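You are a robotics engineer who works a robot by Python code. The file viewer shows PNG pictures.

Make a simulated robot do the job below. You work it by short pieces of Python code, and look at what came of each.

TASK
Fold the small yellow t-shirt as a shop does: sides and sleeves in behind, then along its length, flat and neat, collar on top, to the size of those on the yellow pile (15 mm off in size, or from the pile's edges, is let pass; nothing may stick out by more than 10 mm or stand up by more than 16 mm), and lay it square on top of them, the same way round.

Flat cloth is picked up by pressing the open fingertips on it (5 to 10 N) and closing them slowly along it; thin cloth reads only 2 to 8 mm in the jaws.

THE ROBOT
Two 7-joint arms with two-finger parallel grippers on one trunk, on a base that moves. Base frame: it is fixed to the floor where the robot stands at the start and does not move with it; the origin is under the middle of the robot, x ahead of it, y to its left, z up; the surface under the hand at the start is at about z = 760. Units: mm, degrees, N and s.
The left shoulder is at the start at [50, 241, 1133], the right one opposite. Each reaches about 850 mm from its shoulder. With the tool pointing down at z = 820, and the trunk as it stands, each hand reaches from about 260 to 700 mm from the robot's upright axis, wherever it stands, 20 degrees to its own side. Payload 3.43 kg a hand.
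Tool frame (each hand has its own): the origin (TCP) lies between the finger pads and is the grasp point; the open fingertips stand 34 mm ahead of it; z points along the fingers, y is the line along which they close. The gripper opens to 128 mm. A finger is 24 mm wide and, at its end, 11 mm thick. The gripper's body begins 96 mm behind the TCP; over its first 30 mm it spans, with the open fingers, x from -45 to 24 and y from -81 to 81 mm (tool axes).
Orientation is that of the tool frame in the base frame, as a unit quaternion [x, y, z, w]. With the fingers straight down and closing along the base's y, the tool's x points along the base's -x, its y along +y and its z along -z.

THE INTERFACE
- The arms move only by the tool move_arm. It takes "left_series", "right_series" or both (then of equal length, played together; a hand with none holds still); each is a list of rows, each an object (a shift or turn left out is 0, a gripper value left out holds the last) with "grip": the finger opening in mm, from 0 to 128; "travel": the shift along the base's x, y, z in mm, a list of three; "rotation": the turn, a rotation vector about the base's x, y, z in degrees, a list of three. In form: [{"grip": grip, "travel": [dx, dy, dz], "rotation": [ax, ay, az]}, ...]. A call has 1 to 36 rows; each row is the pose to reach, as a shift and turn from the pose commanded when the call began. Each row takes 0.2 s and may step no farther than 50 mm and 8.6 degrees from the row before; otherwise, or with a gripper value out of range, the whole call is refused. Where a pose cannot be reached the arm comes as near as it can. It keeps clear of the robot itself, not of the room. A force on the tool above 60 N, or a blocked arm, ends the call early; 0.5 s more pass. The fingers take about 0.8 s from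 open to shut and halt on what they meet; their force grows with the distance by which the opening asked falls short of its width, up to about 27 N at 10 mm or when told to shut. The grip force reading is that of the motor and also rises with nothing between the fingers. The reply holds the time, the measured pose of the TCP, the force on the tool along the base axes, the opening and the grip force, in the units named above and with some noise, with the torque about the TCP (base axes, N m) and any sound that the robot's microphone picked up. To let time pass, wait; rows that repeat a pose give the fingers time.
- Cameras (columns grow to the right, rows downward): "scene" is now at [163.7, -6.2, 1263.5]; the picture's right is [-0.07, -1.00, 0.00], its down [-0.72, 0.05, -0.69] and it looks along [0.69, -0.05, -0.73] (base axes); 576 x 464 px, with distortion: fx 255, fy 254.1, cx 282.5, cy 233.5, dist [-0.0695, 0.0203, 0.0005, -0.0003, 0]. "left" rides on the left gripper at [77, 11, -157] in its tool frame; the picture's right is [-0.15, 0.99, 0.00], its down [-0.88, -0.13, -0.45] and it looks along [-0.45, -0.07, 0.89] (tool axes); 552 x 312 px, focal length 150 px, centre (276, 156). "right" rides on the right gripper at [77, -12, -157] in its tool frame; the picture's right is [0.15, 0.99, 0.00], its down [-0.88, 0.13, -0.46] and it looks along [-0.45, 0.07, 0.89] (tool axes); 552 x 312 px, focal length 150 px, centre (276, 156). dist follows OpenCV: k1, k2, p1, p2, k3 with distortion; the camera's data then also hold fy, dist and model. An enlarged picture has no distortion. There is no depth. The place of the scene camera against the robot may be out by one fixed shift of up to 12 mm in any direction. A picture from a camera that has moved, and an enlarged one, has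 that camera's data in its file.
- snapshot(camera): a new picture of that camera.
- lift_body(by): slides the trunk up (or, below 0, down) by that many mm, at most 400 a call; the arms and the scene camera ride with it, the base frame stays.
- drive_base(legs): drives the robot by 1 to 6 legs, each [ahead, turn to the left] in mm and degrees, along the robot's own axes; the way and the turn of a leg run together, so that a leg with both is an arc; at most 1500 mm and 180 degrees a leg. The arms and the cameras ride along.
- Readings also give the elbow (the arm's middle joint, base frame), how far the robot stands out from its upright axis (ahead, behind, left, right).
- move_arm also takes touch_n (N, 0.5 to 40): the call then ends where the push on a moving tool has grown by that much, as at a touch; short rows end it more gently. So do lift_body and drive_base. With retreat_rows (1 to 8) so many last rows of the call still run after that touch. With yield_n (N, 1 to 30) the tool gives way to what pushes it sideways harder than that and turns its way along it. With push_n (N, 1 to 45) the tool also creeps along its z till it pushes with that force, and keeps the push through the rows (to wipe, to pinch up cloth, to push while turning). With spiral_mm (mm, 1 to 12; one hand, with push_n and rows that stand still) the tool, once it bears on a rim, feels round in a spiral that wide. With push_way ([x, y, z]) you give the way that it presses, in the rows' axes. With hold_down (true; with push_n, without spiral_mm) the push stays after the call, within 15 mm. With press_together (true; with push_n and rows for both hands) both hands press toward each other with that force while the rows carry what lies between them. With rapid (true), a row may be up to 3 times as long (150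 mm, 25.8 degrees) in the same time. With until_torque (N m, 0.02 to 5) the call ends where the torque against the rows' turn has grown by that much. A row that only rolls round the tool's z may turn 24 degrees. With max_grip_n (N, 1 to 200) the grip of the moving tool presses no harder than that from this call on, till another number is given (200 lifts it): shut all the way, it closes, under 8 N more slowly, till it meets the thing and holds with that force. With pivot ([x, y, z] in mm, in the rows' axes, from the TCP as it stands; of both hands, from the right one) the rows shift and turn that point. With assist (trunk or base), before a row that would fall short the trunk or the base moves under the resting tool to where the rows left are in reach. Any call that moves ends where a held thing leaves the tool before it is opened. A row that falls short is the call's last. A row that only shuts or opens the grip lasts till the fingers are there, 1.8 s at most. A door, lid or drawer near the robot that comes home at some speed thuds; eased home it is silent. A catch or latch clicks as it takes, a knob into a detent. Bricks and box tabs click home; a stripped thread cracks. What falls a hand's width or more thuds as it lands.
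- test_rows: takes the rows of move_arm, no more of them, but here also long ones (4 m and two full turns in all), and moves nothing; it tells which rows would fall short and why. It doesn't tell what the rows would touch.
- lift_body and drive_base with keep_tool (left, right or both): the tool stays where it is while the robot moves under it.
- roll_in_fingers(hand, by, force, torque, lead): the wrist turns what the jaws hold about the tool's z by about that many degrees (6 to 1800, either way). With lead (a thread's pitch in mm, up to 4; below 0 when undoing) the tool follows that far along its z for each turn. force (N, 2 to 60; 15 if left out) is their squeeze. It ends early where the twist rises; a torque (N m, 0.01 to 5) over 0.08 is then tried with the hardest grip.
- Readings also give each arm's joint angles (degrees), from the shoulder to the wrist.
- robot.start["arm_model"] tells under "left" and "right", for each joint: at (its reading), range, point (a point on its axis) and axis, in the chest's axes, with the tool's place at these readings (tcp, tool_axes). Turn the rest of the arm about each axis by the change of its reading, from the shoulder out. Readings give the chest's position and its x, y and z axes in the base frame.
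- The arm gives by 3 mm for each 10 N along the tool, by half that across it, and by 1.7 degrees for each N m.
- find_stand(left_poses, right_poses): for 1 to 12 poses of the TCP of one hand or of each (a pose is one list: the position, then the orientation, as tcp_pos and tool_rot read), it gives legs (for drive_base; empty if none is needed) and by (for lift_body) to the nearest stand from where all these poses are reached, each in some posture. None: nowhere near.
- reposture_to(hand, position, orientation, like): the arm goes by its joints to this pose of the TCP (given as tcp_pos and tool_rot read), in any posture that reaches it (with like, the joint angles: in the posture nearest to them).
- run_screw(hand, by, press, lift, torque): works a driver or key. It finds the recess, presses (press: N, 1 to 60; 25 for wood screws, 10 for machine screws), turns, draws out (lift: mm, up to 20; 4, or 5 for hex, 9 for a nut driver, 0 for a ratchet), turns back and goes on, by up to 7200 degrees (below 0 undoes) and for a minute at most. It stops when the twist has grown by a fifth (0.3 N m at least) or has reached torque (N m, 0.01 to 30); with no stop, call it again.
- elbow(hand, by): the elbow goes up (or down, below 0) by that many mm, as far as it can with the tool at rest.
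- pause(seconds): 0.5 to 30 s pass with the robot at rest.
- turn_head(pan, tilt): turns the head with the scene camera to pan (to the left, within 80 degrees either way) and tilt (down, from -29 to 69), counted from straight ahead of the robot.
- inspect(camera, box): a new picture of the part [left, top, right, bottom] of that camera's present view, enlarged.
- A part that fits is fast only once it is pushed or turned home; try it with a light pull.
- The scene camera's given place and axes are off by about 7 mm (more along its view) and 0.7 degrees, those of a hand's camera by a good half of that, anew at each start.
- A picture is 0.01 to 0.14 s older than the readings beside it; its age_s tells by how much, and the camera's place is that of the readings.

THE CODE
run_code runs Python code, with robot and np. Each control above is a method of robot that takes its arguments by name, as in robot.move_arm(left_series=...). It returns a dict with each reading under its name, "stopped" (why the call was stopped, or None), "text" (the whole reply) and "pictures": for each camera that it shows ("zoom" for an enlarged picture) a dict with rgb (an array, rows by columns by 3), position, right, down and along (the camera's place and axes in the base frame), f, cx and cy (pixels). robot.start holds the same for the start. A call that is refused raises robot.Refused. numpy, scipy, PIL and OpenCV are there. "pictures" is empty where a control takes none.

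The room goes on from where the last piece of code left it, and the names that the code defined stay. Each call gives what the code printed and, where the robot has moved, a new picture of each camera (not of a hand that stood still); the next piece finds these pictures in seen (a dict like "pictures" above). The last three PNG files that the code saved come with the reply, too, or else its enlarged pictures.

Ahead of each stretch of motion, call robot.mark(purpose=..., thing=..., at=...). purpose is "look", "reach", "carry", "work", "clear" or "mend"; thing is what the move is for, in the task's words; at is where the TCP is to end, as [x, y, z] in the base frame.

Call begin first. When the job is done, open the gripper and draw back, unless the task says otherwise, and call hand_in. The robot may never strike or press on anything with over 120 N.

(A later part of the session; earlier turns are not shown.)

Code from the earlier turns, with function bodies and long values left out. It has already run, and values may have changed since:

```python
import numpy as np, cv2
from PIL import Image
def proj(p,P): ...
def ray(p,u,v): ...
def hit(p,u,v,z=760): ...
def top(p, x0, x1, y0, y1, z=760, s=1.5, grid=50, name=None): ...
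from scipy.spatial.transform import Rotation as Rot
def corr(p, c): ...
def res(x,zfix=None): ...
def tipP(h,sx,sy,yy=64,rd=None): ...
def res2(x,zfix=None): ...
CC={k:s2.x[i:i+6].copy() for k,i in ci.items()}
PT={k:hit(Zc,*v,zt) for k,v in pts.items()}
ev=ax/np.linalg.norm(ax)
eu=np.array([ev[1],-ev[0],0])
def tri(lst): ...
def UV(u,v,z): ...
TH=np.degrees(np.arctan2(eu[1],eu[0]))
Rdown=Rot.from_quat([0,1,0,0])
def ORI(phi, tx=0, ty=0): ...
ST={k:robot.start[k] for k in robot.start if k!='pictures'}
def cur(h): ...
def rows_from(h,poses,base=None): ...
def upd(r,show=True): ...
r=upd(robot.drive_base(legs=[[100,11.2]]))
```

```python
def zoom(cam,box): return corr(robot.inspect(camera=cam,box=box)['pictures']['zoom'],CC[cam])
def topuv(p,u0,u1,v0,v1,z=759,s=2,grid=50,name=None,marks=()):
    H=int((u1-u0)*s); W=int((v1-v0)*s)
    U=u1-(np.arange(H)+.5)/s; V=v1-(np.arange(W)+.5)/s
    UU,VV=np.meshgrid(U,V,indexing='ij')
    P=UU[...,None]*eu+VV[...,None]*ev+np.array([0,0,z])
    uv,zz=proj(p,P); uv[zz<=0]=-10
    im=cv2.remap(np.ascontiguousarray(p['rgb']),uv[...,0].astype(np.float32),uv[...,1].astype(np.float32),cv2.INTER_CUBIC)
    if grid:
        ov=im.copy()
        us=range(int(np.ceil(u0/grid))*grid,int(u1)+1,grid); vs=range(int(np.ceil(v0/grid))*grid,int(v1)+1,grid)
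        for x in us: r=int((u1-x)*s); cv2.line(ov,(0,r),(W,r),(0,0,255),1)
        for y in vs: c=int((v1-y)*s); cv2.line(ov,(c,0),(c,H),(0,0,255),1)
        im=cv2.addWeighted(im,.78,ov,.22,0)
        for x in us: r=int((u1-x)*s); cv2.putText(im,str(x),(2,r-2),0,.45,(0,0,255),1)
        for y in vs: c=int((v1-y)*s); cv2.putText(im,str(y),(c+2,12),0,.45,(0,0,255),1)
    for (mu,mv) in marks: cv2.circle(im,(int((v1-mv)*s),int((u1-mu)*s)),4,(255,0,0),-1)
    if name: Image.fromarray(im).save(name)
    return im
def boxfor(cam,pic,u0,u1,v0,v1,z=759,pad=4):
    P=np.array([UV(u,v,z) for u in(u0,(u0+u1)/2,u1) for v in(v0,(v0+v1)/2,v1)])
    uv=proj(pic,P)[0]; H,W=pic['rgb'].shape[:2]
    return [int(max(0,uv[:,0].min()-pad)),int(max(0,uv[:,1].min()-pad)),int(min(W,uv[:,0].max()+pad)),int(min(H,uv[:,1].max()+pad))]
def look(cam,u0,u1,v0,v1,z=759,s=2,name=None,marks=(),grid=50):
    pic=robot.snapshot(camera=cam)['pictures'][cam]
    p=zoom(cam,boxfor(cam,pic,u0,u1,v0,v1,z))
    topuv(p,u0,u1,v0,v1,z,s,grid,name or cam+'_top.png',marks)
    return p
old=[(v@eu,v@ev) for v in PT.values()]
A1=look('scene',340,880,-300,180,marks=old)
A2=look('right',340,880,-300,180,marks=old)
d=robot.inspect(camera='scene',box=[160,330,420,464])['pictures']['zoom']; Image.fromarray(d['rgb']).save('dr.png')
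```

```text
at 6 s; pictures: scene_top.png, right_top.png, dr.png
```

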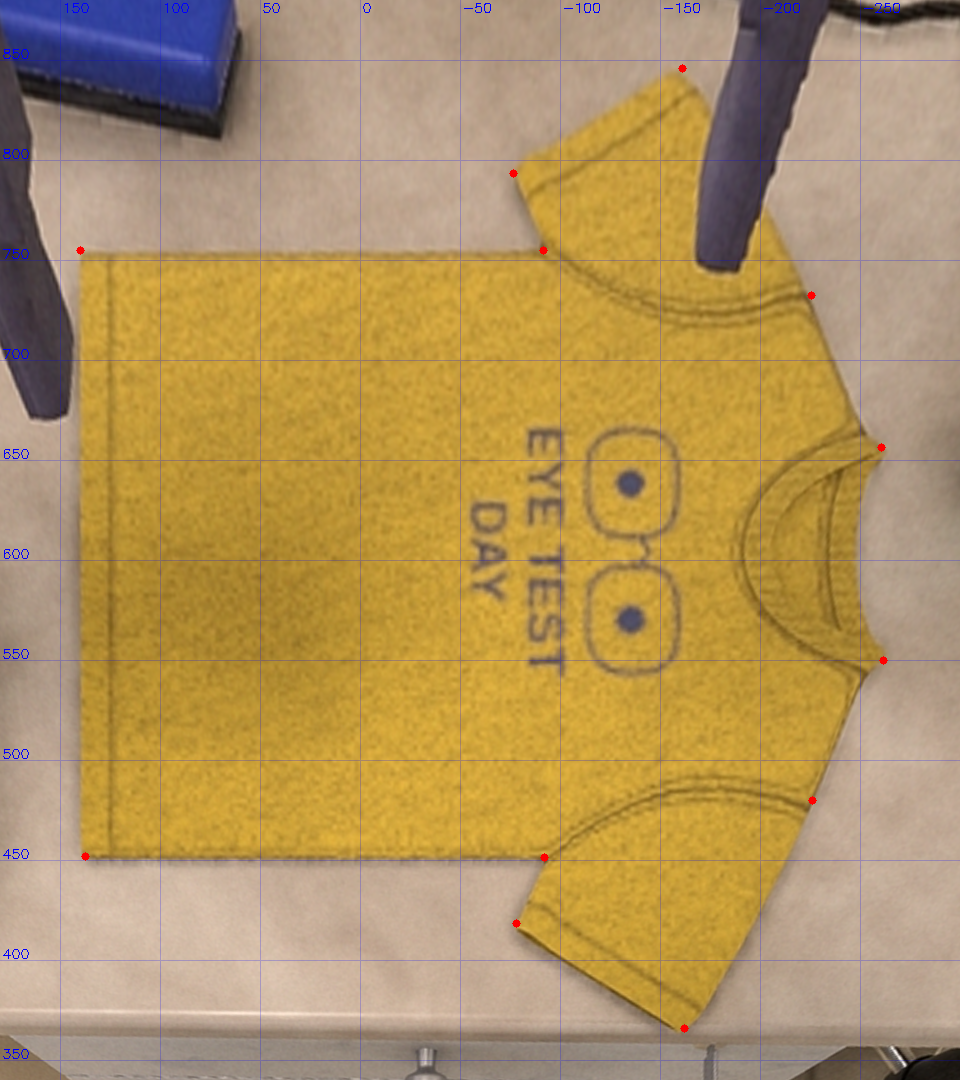

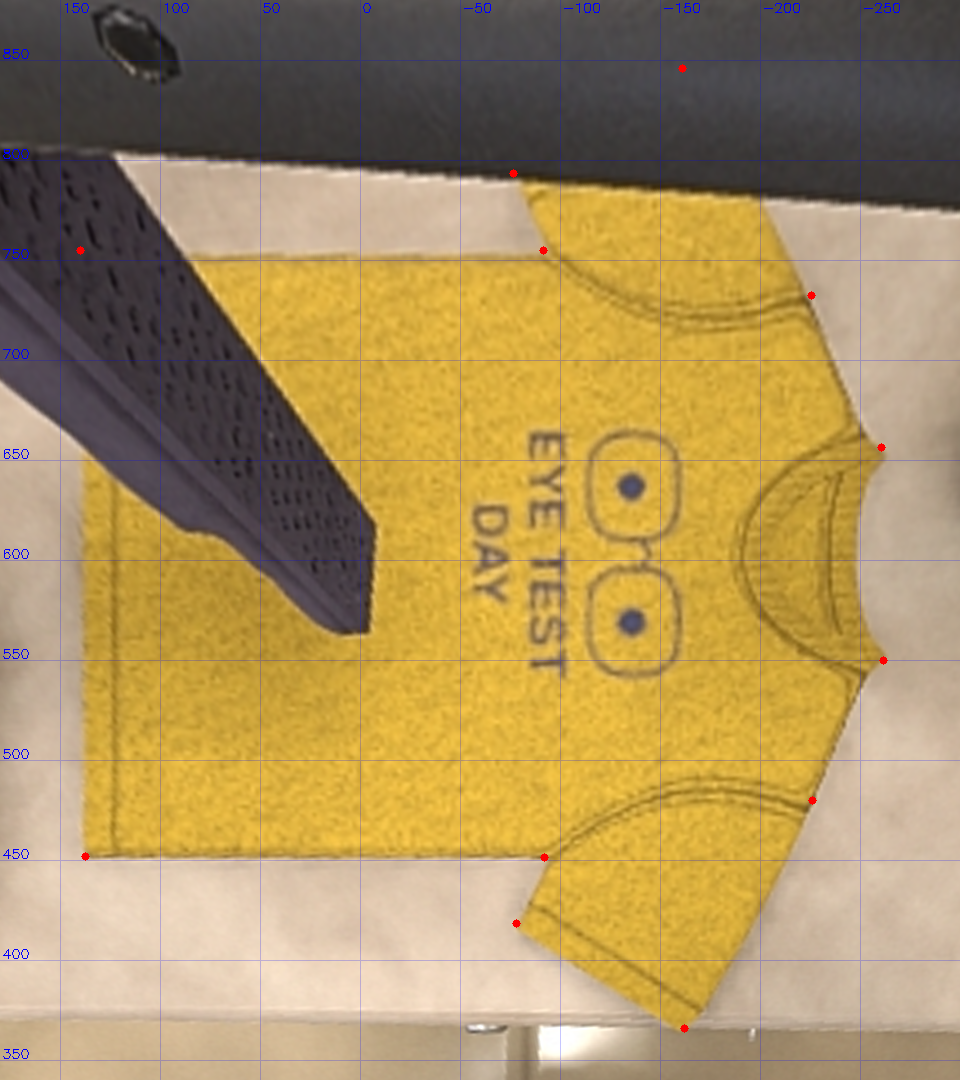

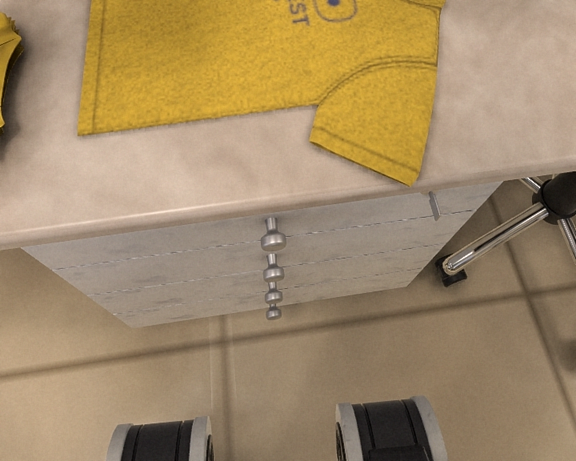

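```python
P1=look('scene',390,620,160,430,z=783,s=3,grid=25)
P2=look('left',390,620,160,430,z=783,s=3,grid=25)
P3=look('right',390,620,160,430,z=783,s=3,grid=25)
```

```text
at 6 s; pictures: scene_top.png, left_top.png, right_top.png
```

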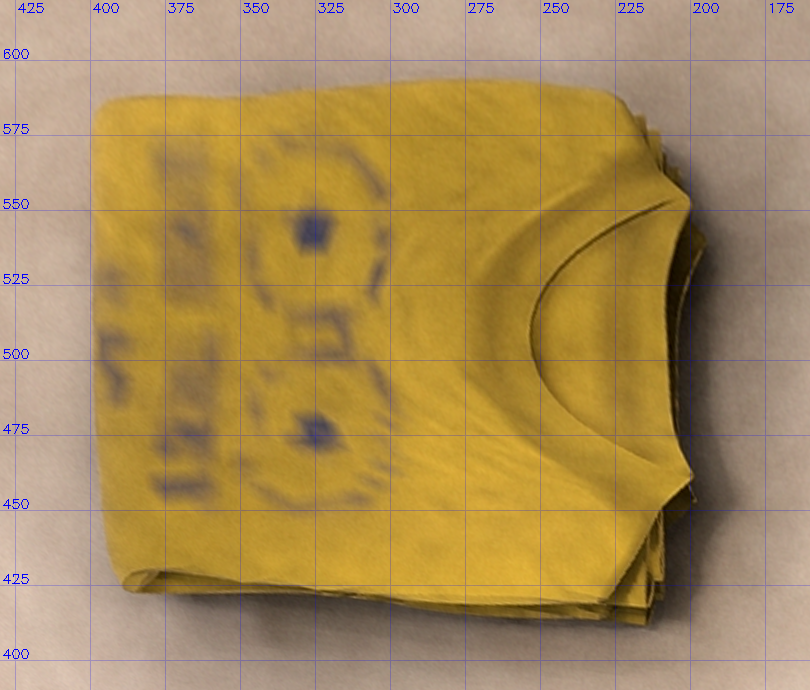

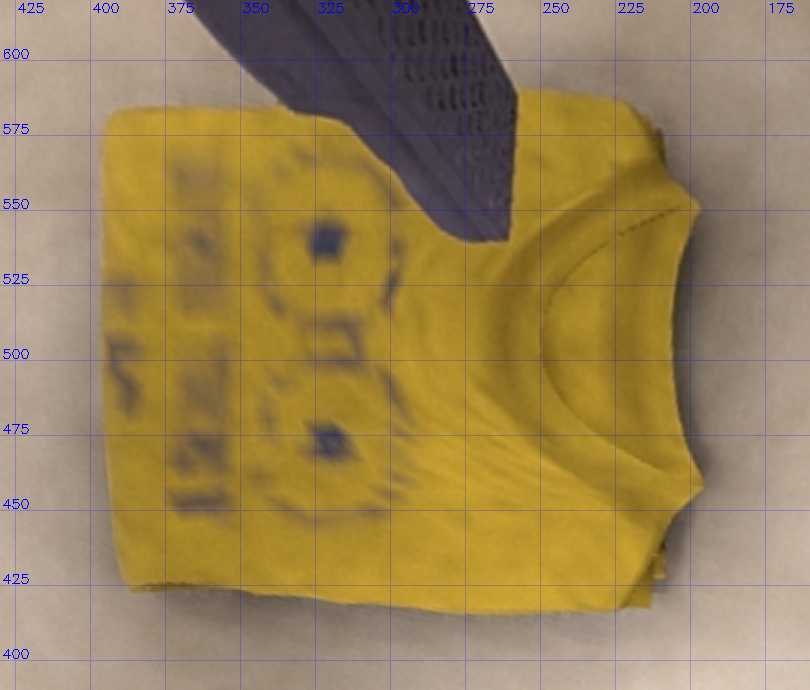

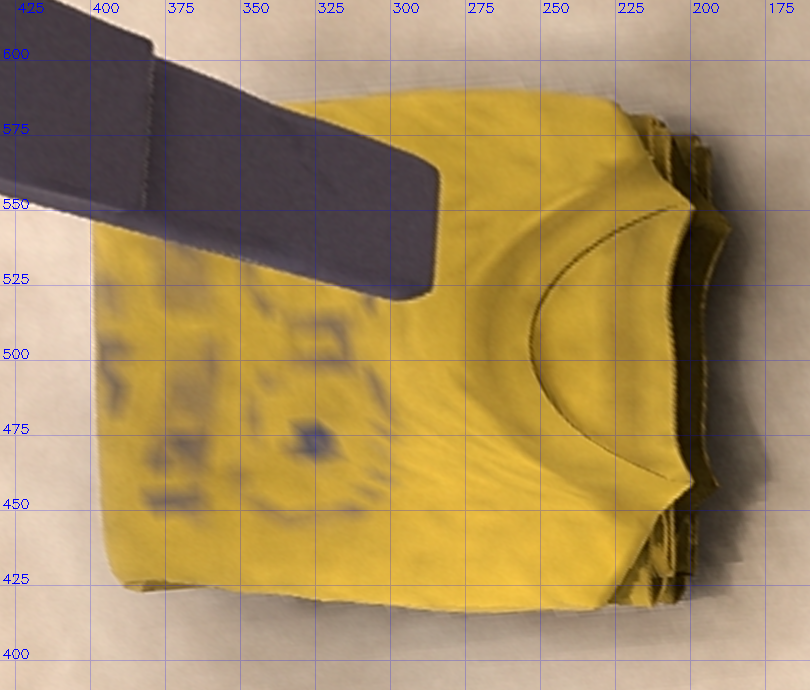

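```python
from scipy.interpolate import PchipInterpolator, CubicSpline
ZT=757.0
def tipPose(u,v,h,phi,tx=0,ty=0,g=None):
    R=ORI(phi,tx,ty); return (UV(u,v,ZT+h)-R.apply([0,0,34.]),R,g)
def ease(n,a=.2):
    t=np.linspace(0,1,400); w=np.clip(np.minimum(t/a,(1-t)/a),0.12,1); c=np.cumsum(w); c=(c-c[0])/(c[-1]-c[0])
    return np.interp(np.arange(1,n+1)/n,t,c)
def path(keys,n,ts=None,a=.2):
    # keys: rows of (u,v,h,phi,tx,ty,grip) for the fingertip centre
    K=np.array(keys,float)
    if ts is None:
        d=np.linalg.norm(np.diff(K[:,:3],axis=0),axis=1)+1e-3; ts=np.r_[0,np.cumsum(d)]
    ts=np.array(ts,float); ts=ts/ts[-1]
    f=PchipInterpolator(ts,K)
    return [tipPose(*f(s)) for s in ease(n,a)]
def tipnow(h):
    P,R=cur(h); T=P+R.apply([0,0,34.]); return np.array([T@eu,T@ev,T[2]-ZT])
def steps(rows):
    T=np.array([[0,0,0]]+[r['travel'] for r in rows]); Rs=Rot.from_rotvec(np.radians([[0,0,0]]+[r['rotation'] for r in rows]))
    return round(np.linalg.norm(np.diff(T,axis=0),axis=1).max(),1), round(np.degrees((Rs[1:]*Rs[:-1].inv()).magnitude()).max(),1)
def test(L=None,R=None):
    kw={}
    if L: kw['left_series']=rows_from('left',L); print('L steps',steps(kw['left_series']),end=' ')
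    if R: kw['right_series']=rows_from('right',R); print('R steps',steps(kw['right_series']),end=' ')
    print(robot.test_rows(**kw)['text'][:900])
CMD={'left':None,'right':None}
def go(L=None,R=None,**kw):
    if L: kw['left_series']=rows_from('left',L,CMD['left'])
    if R: kw['right_series']=rows_from('right',R,CMD['right'])
    r=upd(robot.move_arm(**kw))
    plain=not r['stopped'] and 'push_n' not in kw and 'short' not in r['text']
    if L: CMD['left']=L[-1][:2] if plain else None
    if R: CMD['right']=R[-1][:2] if plain else None
    extra=[l for l in r['text'].split('\n') if not l.startswith(('left_','right_','time_s','chest','stands','head','trunk','robot x','at ','stops so'))]
    print(extra); print('tips',tipnow('left').round(1),tipnow('right').round(1))
    return r
l0=tipnow('left'); r0=tipnow('right'); print(l0,r0)
La=path([(*l0,-3.7,0,0,128),(640,125,110,70,0,0,60),(688,121,12,90,0,0,50)],16)
Ra=path([(*r0,-3.9,0,0,128),(640,-210,115,-70,0,0,60),(688,-216,12,-90,0,0,50)],16)
test(La,Ra)
print(ORI(90,0,20).as_matrix().round(2)[:,2],ORI(-90,0,-20).as_matrix().round(2)[:,2])
```

```text
[474.5267407  142.22119653 240.00013599] [ 471.78619641 -163.69261596  271.40006801]
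L steps (np.float64(26.3), np.float64(10.2)) R steps (np.float64(28.3), np.float64(8.7)) every row is in reach
[ 0.34  0.07 -0.94] [ 0.34  0.07 -0.94]
at 6 s; pictures: scene
```

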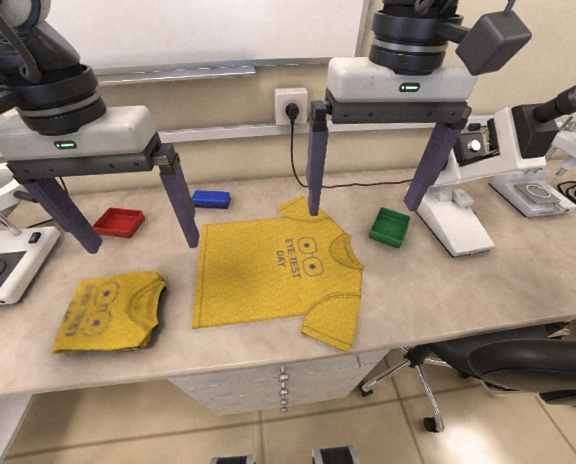

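```python
La=path([(*l0,-3.7,0,0,128),(640,125,110,62,0,0,60),(688,121,12,90,0,0,50)],18,a=.15)
Ra=path([(*r0,-3.9,0,0,128),(640,-210,115,-62,0,0,60),(688,-216,12,-90,0,0,50)],18,a=.15)
print(steps(rows_from('left',La)),steps(rows_from('right',Ra)))
up=[(688,0,0),(690,60,8),(715,190,25),(745,325,35)]
dn=[(735,303,35),(660,240,28),(560,150,22),(470,70,22),(402,6,25)]
def both(seq,vl=121,vr=-216,g=0):
    return [(u,vl,h,90,0,t,g) for u,h,t in seq],[(u,vr,h,-90,0,-t,g) for u,h,t in seq]
kl,kr=both(up+dn)
test(La[2::3]+[tipPose(*k) for k in kl],Ra[2::3]+[tipPose(*k) for k in kr])
test(La[2::3]+[tipPose(*k) for k in kl]+[tipPose(600,120,60,90),tipPose(600,120,0,90)],Ra[2::3]+[tipPose(*k) for k in kr]+[tipPose(640,-135,60,-62),tipPose(665,-128,0,-62)])
```

```text
(np.float64(22.2), np.float64(6.9)) (np.float64(23.9), np.float64(5.6))
L steps (np.float64(134.4), np.float64(20.3)) R steps (np.float64(134.4), np.float64(17.0)) every row is in reach
L steps (np.float64(219.9), np.float64(25.0)) R steps (np.float64(271.1), np.float64(37.4)) every row is in reach
at 6 s; pictures: scene
```

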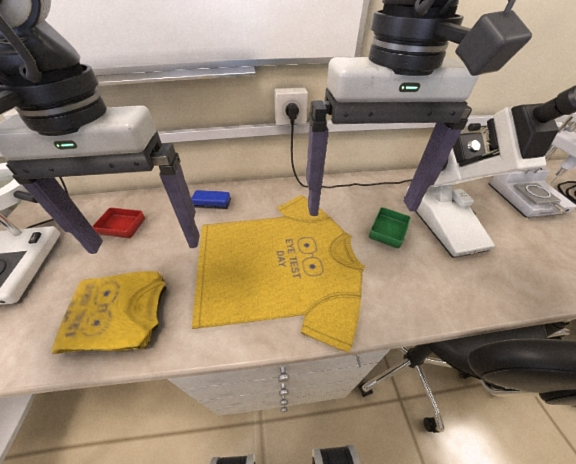

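```python
def mark(p,thing,P): robot.mark(purpose=p,thing=thing,at=[round(float(t),1) for t in P])
SH='small yellow t-shirt'
mark('reach',SH,La[-1][0])
r=go(La,Ra)
B1=look('left',600,800,0,200,s=4,grid=25,marks=[(688,121)])
B2=look('right',600,800,-300,-100,s=4,grid=25,marks=[(688,-216)])
```

```text
t 9.8 stopped: None
left uvz [688.  121.7 802.8] F [-1.9 -1.1  2.7] open 51.8 ff 0.1 q [85.7, 14.0, -103.7, 44.0, -82.1, 77.0, -56.5]
right uvz [ 688.2 -216.1  803.3] F [ 0.1 -0.5 -0.3] open 52.2 ff 0.1 q [85.2, 5.5, -108.0, 26.7, -75.2, 77.5, -73.4]
["left joints allow a turn about the tool's z of: [110.0, -230.0]", "right joints allow a turn about the tool's z of: [240.0, -100.0]"]
tips [687.9 121.8  11.8] [ 688.1 -216.    12.3]
at 10 s; pictures: scene, right, left, left_top.png, right_top.png
```

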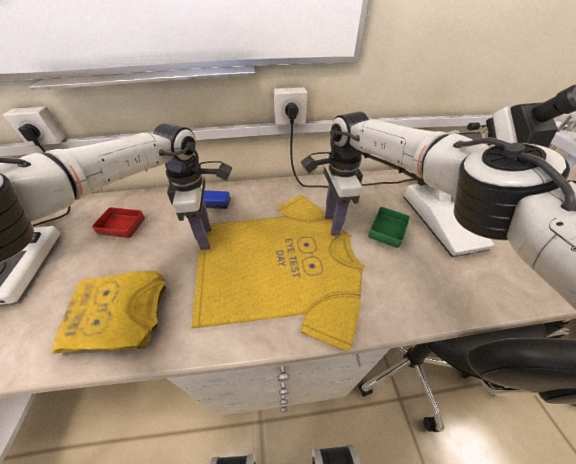

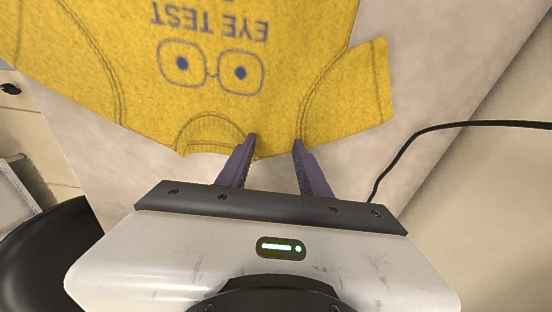

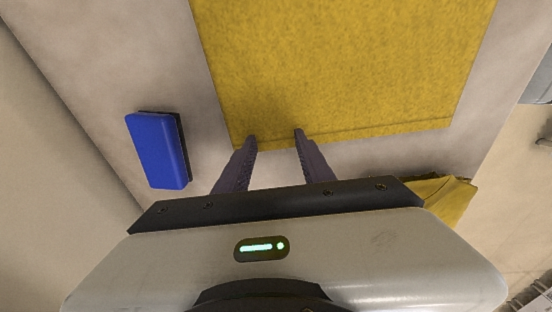

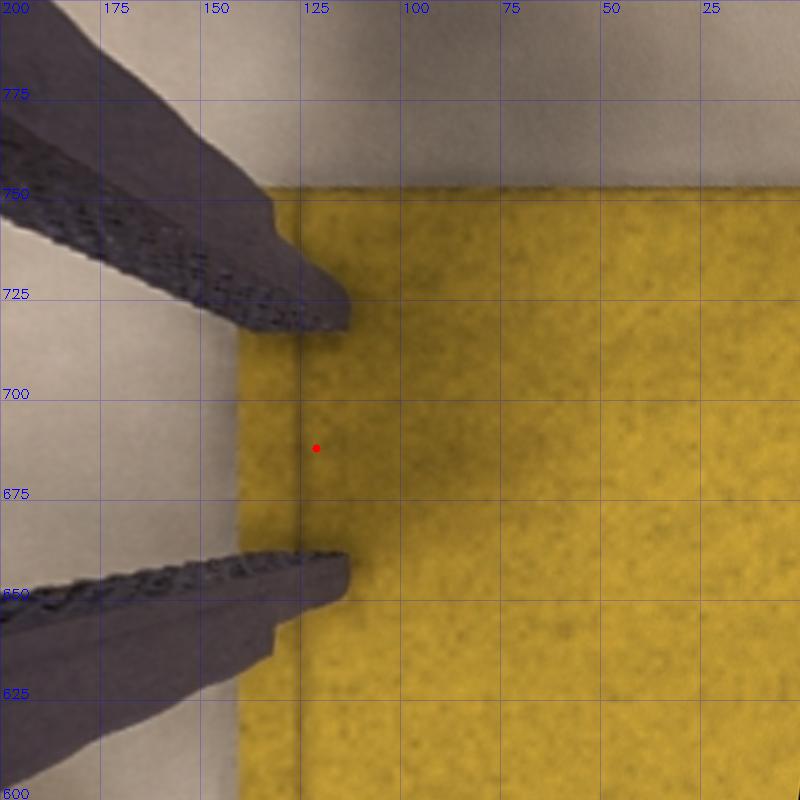

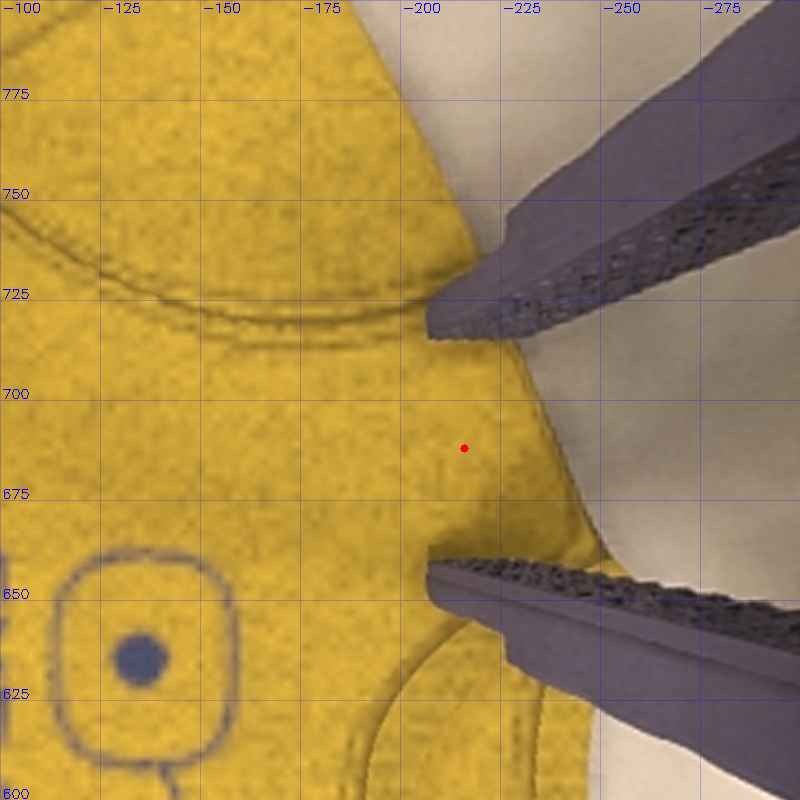

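```python
mark('work',SH,tipPose(688,121,0,90)[0])
def hold(n,dz=0,g=None):
    return [dict({'travel':[0,0,dz]},**({} if g is None else {'grip':g})) for _ in range(n)]
rows=[{'travel':[0,0,-3]},{'travel':[0,0,-6]}]+hold(6,-6)
r=upd(robot.move_arm(left_series=rows,right_series=rows,push_n=8)); CMD={'left':None,'right':None}
print(r['text'].split('head pan')[1]); print(tipnow('left'),tipnow('right'))
```

```text
t 11.7 stopped: None
left uvz [687.5 121.5 796.6] F [-1.3 -1.2  9.2] open 50.7 ff 0.0 q [85.1, 13.9, -103.8, 43.9, -82.5, 76.0, -56.4]
right uvz [ 688.3 -215.8  796.4] F [ 1.  -0.6  7. ] open 50.3 ff 0.1 q [84.1, 4.4, -107.9, 24.5, -75.4, 77.1, -74.6]
, tilt: [-3.8, 46.5]
stops so far: 1
[687.64304314 121.52777609   5.60054443] [ 688.34571675 -215.75080671    5.40006797]
at 12 s; pictures: scene, right, left
```

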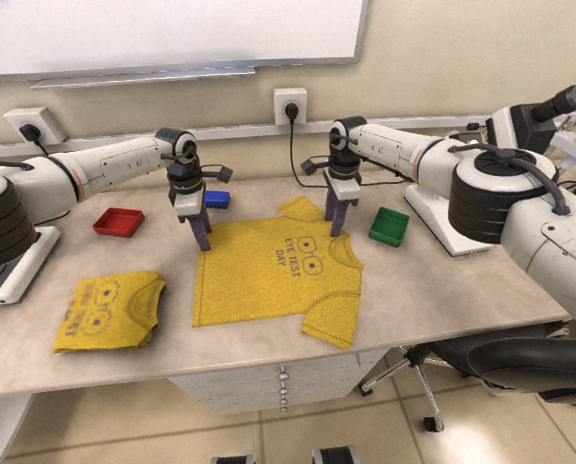

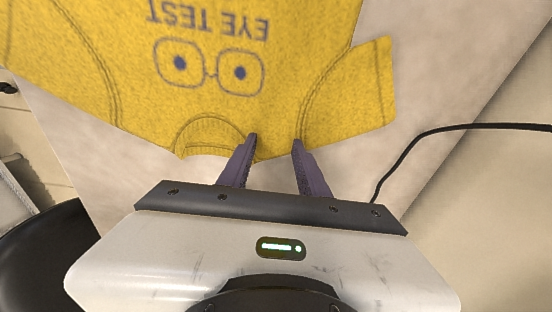

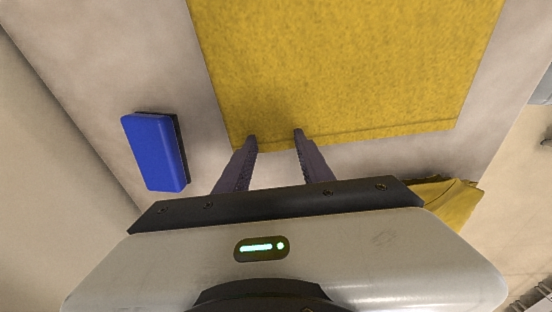

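```python
rows=[{'travel':[0,0,0],'grip':g} for g in (46,42,38,34,30,26,22,18,14,9,4,0,0,0)]
r=upd(robot.move_arm(left_series=rows,right_series=rows,push_n=8))
print(r['text'].split('head pan')[1]); print(tipnow('left'),tipnow('right'))
def zz(cam,box,name):
    p=zoom(cam,box); Image.fromarray(p['rgb']).save(name); return p
zz('left',[200,80,350,170],'zl.png'); zz('right',[200,80,350,170],'zr.png'); zz('scene',[170,180,390,356],'zs.png')
```

```text
t 31.5 stopped: None
left uvz [688.  121.  796.8] F [-0.5 -1.5  8. ] open 5.5 ff 6.0 q [85.0, 13.7, -103.6, 43.4, -82.6, 76.1, -56.7]
right uvz [ 688.  -215.1  796.6] F [-0.4  1.1  7.9] open 5.2 ff 7.1 q [84.1, 4.7, -107.7, 25.0, -75.6, 76.9, -74.3]
, tilt: [-3.8, 46.5]
stops so far: 1
[688.10327197 120.9773756    5.80033984] [ 688.07645337 -214.98974425    5.60034027]
at 32 s; pictures: scene, right, left, zl.png, zr.png, zs.png
```

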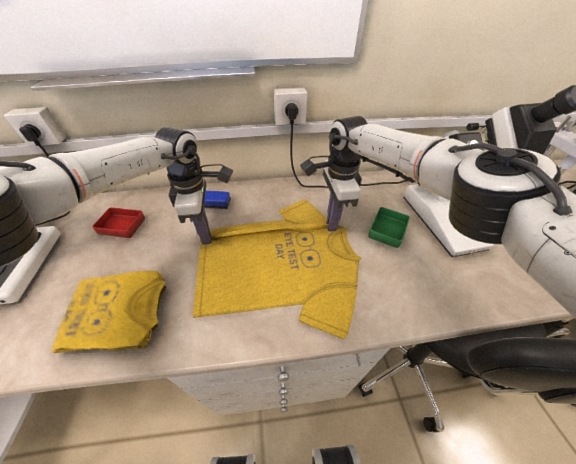

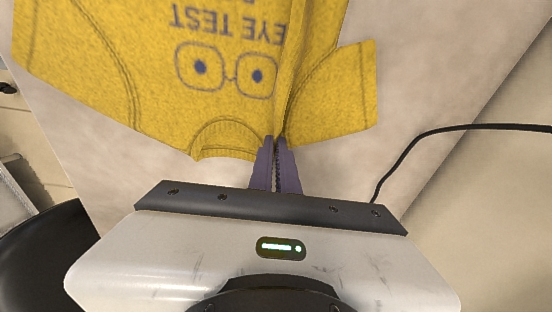

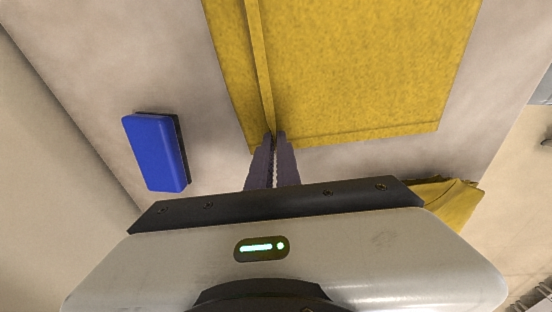

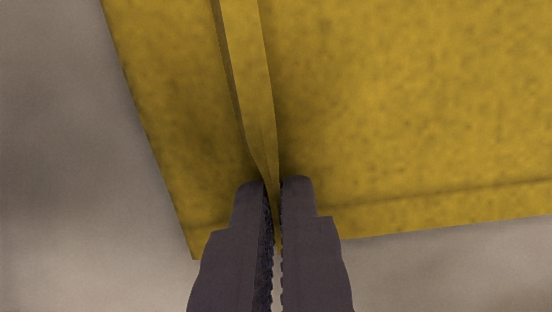

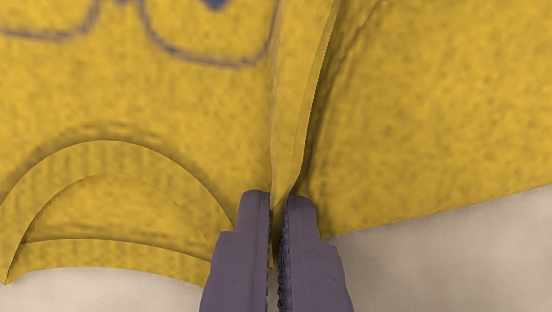

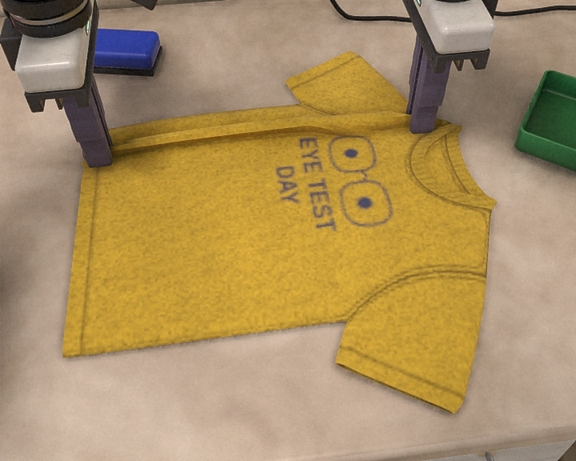

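```python
ZT=760.0
VL,VR=121.5,-216
l0=tipnow('left'); r0=tipnow('right')
kl,kr=both([(688,l0[2],0),(690,40,3),(697,100,12)],VL,VR)
L=path(kl,7,a=.3); R=path(kr,7,a=.3)
mark('work',SH,L[-1][0])
r=go(L,R)
zz('left',[150,0,400,170],'zl.png'); zz('right',[150,30,400,190],'zr.png'); zz('scene',[170,160,390,336],'zs.png');
```

```text
t 33.5 stopped: None
left uvz [689.7 121.4 888.5] F [-0.8 -0.6  1.2] open 4.8 ff 3.8 q [96.3, 24.5, -103.8, 68.2, -89.3, 73.9, -42.0]
right uvz [ 690.1 -216.   888.7] F [-1.7 -0.9  0.7] open 5.2 ff 6.0 q [97.9, 20.4, -108.8, 59.9, -82.6, 70.3, -54.8]
["left joints allow a turn about the tool's z of: [130.0, -210.0]", "right joints allow a turn about the tool's z of: [230.0, -110.0]"]
tips [696.5 121.5  95.2] [ 697.2 -216.3   95.4]
at 34 s; pictures: scene, right, left, zl.png, zr.png, zs.png
```

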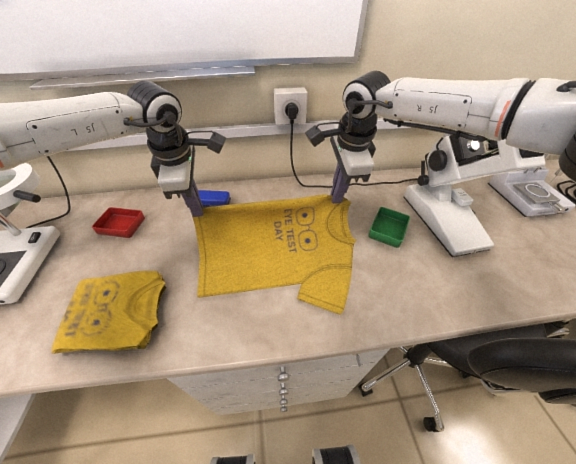

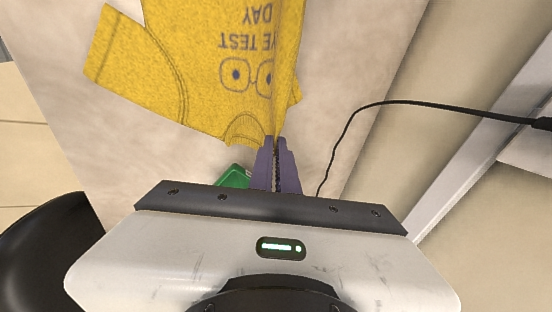

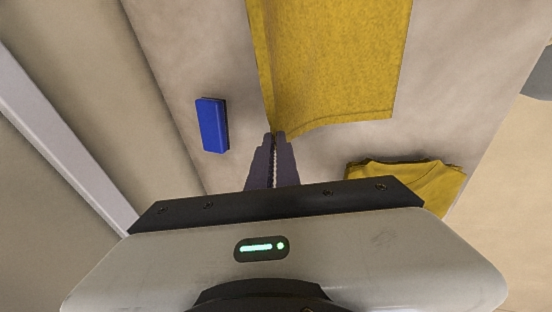

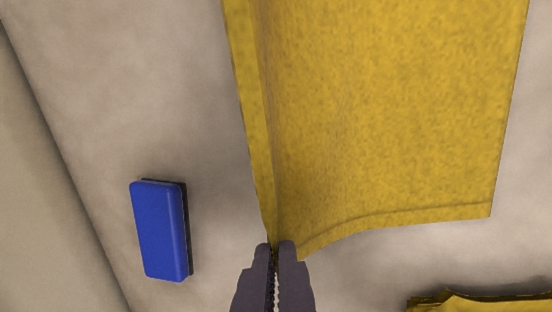

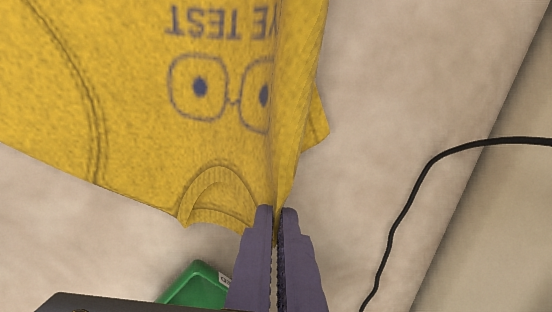

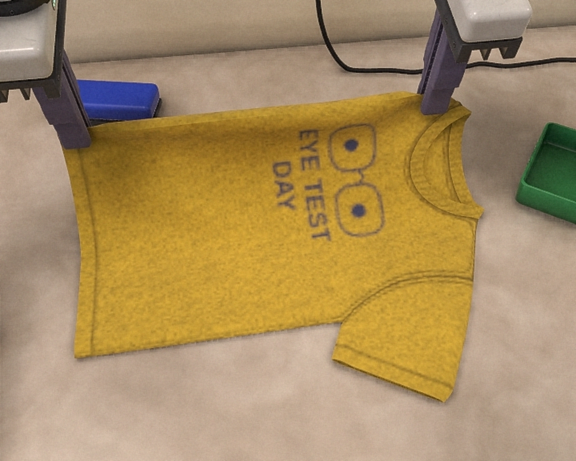

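```python
kl,kr=both([(697,100,12),(715,200,25),(748,322,35)],VL,VR)
L=path(kl,12,a=.3); R=path(kr,12,a=.3)
mark('work',SH,L[-1][0])
r=go(L,R)
zz('left',[150,0,400,170],'zl.png'); zz('right',[150,0,400,170],'zr.png'); zz('scene',[130,60,410,284],'zs.png');
```

```text
t 36.4 stopped: None
left uvz [ 728.1  121.8 1105.5] F [ 0.4 -1.8  1.2] open 4.8 ff 3.0 q [115.1, 27.4, -99.4, 74.6, -96.1, 76.3, -38.1]
right uvz [ 728.1 -216.6 1105.2] F [-1.   0.5 -1.3] open 5.2 ff 6.0 q [116.5, 25.1, -104.4, 68.0, -88.8, 69.4, -49.6]
["left joints allow a turn about the tool's z of: [130.0, -210.0]", "right joints allow a turn about the tool's z of: [220.0, -120.0]"]
tips [747.4 121.8 317.5] [ 747.4 -216.7  317.2]
at 37 s; pictures: scene, right, left, zl.png, zr.png, zs.png
```

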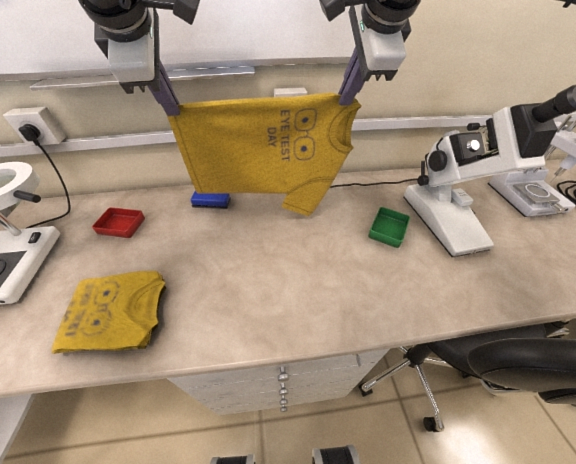

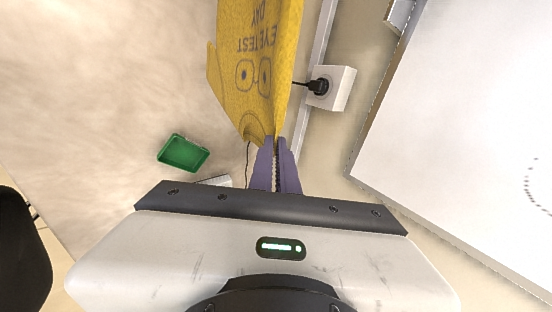

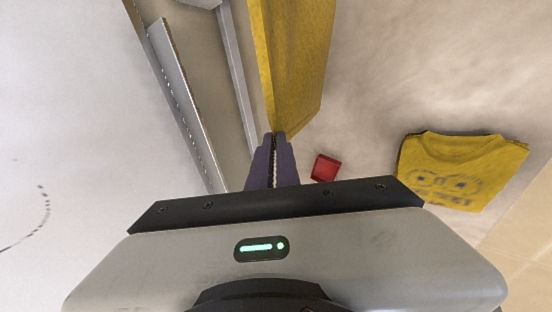

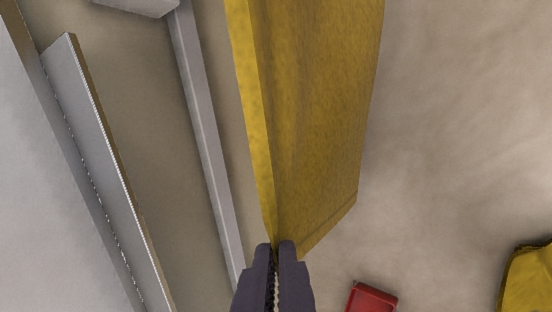

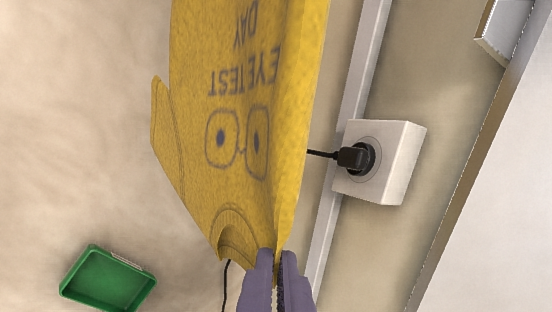

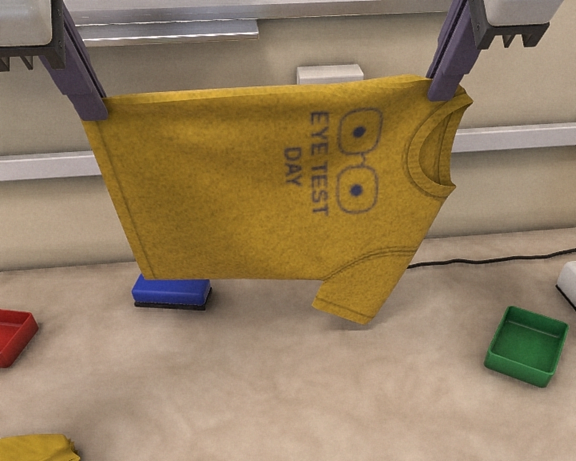

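```python
pr=zoom('right',[150,0,400,170]); ps=zoom('scene',[130,60,410,284]); pl=zoom('left',[150,0,400,170])
def uvz(P): return np.array([P@eu,P@ev,P[2]-ZT]).round(1)
print('tip',uvz(tri([(pr,(151,141)),(ps,(368,323))])))
print('low corner',uvz(tri([(pr,(153,76)),(ps,(312,305))])))
print('hem',uvz(tri([(pl,(356,202)),(ps,(145,279))])))
print('neck',uvz(tri([(pr,(221,260)),(ps,(456,187))])))
```

```text
tip [ 730.6 -159.3   16.5]
low corner [728.6 -84.5  59.6]
hem [771.8 133.3  94.5]
neck [ 757.8 -261.9  200.5]
at 37 s; pictures: 077_zoom.png, 078_zoom.png, 079_zoom.png
```

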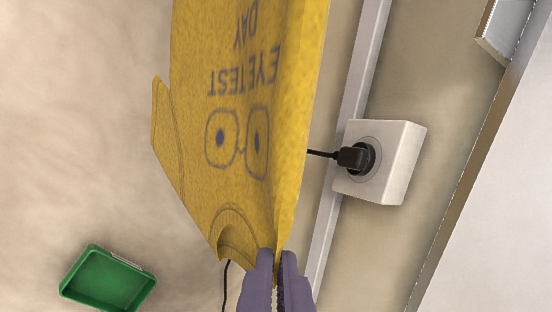

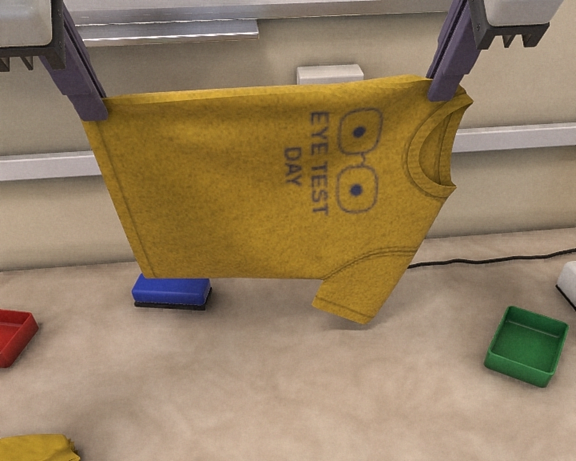

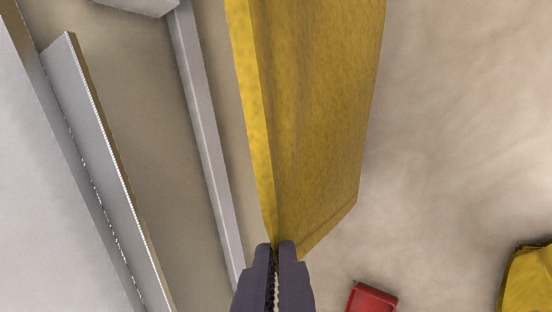

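```python
seq=[(748,322,35),(736,303,34),(680,278,31),(636,250,29),(590,218,27),(497,140,24),(430,62,24),(403,10,25)]
kl,kr=both(seq,VL,VR)
L=path(kl,26,a=.12); R=path(kr,26,a=.12)
test(L,R)
mark('work',SH,L[-1][0])
r=go(L,R)
look('scene',340,760,-300,180);
```

```text
L steps (np.float64(21.3), np.float64(1.0)) R steps (np.float64(21.3), np.float64(1.0)) every row is in reach
t 42.7 stopped: None
left uvz [388.  122.  796.7] F [-0.8  1.   6.4] open 5.2 ff 4.8 q [89.1, 36.0, -123.7, 143.2, -141.4, 83.1, 31.2]
right uvz [ 388.6 -216.4  797.1] F [-1.4 -0.1  2.6] open 5.2 ff 6.9 q [91.7, 50.3, -126.0, 142.7, -144.3, 72.7, 12.4]
["left joints allow a turn about the tool's z of: [230.0, -190.0]", "right joints allow a turn about the tool's z of: [220.0, -200.0]"]
tips [402.3 122.    5.9] [ 402.9 -216.6    6.3]
at 43 s; pictures: scene, right, left, scene_top.png
```

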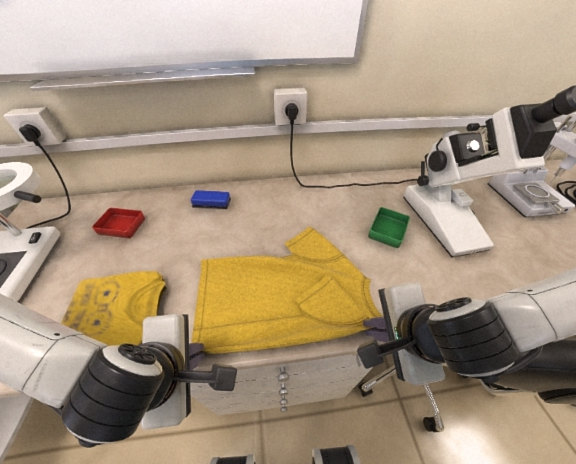

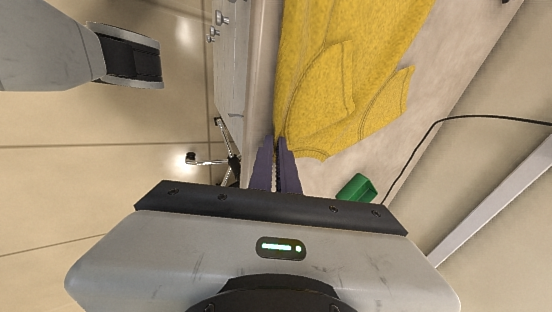

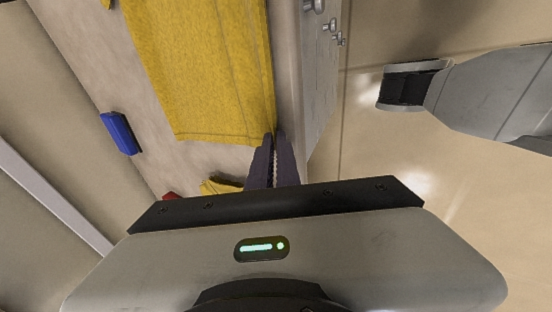

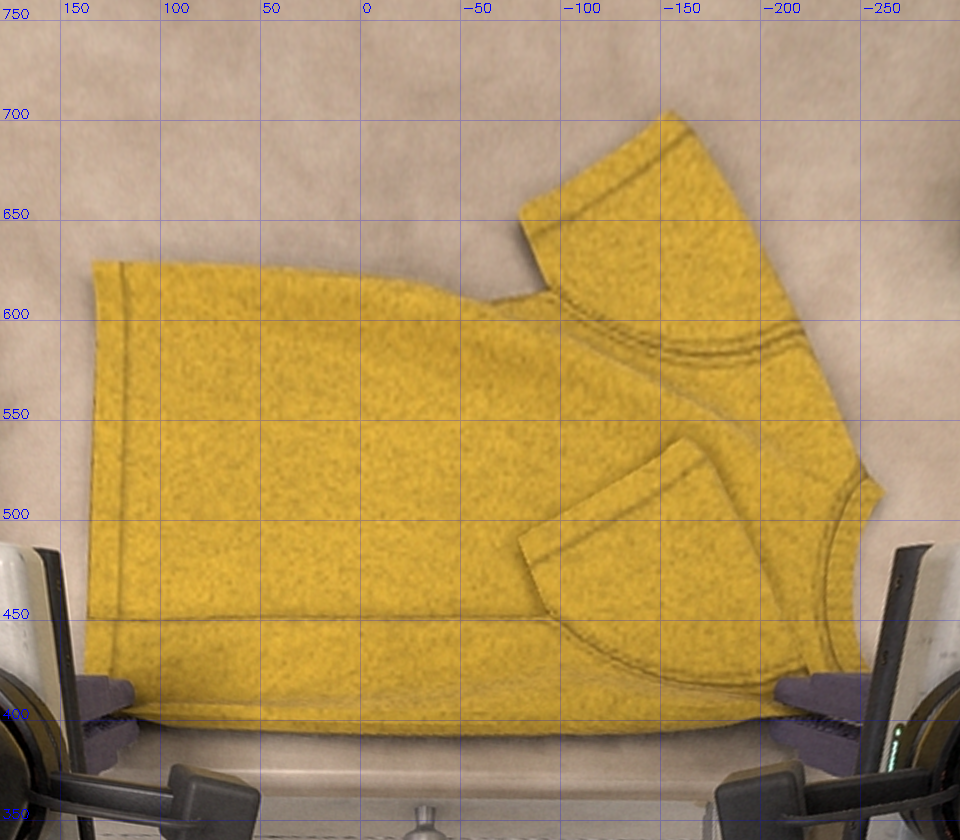

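```python
CMD={'left':(CMD['left'][0]+np.array([0,0,-4.3]),CMD['left'][1]),'right':(CMD['right'][0]+np.array([0,0,-4.3]),CMD['right'][1])}
L=[tipPose(402,VL,8,90,0,25,22),tipPose(401,VL,11,90,0,25,36),tipPose(400,VL,13,90,0,25,40),tipPose(398,VL,17,90,0,25,40)]+path([(398,VL,17,90,0,25,40),(396,VL,55,90,0,21,40),(440,130,115,90,0,10,40),(520,140,130,90,0,0,40)],10,a=.25)
R=[tipPose(402,VR,8,-90,0,-25,22),tipPose(401,VR,11,-90,0,-25,36),tipPose(400,VR,13,-90,0,-25,40),tipPose(398,VR,17,-90,0,-25,40)]+path([(398,VR,17,-90,0,-25,40),(396,VR,55,-90,0,-21,40),(450,-215,115,-86,0,-10,40),(550,-205,130,-78,0,0,40)],10,a=.25)
test(L,R)
mark('clear',SH,L[-1][0])
r=go(L,R)
look('scene',340,760,-300,180,z=762);look('left',340,760,-300,180,z=762);look('right',340,760,-300,180,z=762);
```

```text
L steps (np.float64(30.7), np.float64(4.0)) R steps (np.float64(34.1), np.float64(4.5)) left hand would fall short: row 4, 5, 6, 7 (row 4: joint 4 at its end (1 is at the shoulder); short by 5.0 mm and 0.0 degrees; another posture of the arm reaches the last pose; with assist the robot looks for a place from which the rows are in reach)
right hand would fall short: row 4, 5, 6, 7 (row 4: joint 4 at its end (1 is at the shoulder); short by 5.0 mm and 0.0 degrees; another posture of the arm reaches the last pose; with assist the robot looks for a place from which the rows are in reach)
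t 43.6 stopped: None
left uvz [389.3 121.7 804. ] F [4.6 2.  7.9] open 38.9 ff 0.2 q [89.8, 35.9, -122.8, 143.9, -140.4, 84.1, 31.4]
right uvz [ 387.4 -216.9  803.9] F [1.8 0.3 2.5] open 38.9 ff 0.1 q [92.4, 51.0, -125.6, 144.0, -144.2, 73.4, 12.5]
['left hand out of reach, approached as far as the arm can: row 4 (row 4: joint 4 at its end (1 is at the shoulder); short by 6.0 mm and 0.0 degrees)', 'right hand out of reach, approached as far as the arm can: row 4 (row 4: joint 4 at its end (1 is at the shoulder); short by 5.0 mm and 0.0 degrees)', "left joints allow a turn about the tool's z of: [230.0, -190.0]", "right joints allow a turn about the tool's z of: [220.0, -200.0]"]
tips [404.  121.7  13.3] [ 402.  -216.9   13.2]
at 44 s; pictures: scene, right, left, scene_top.png, left_top.png, right_top.png
```

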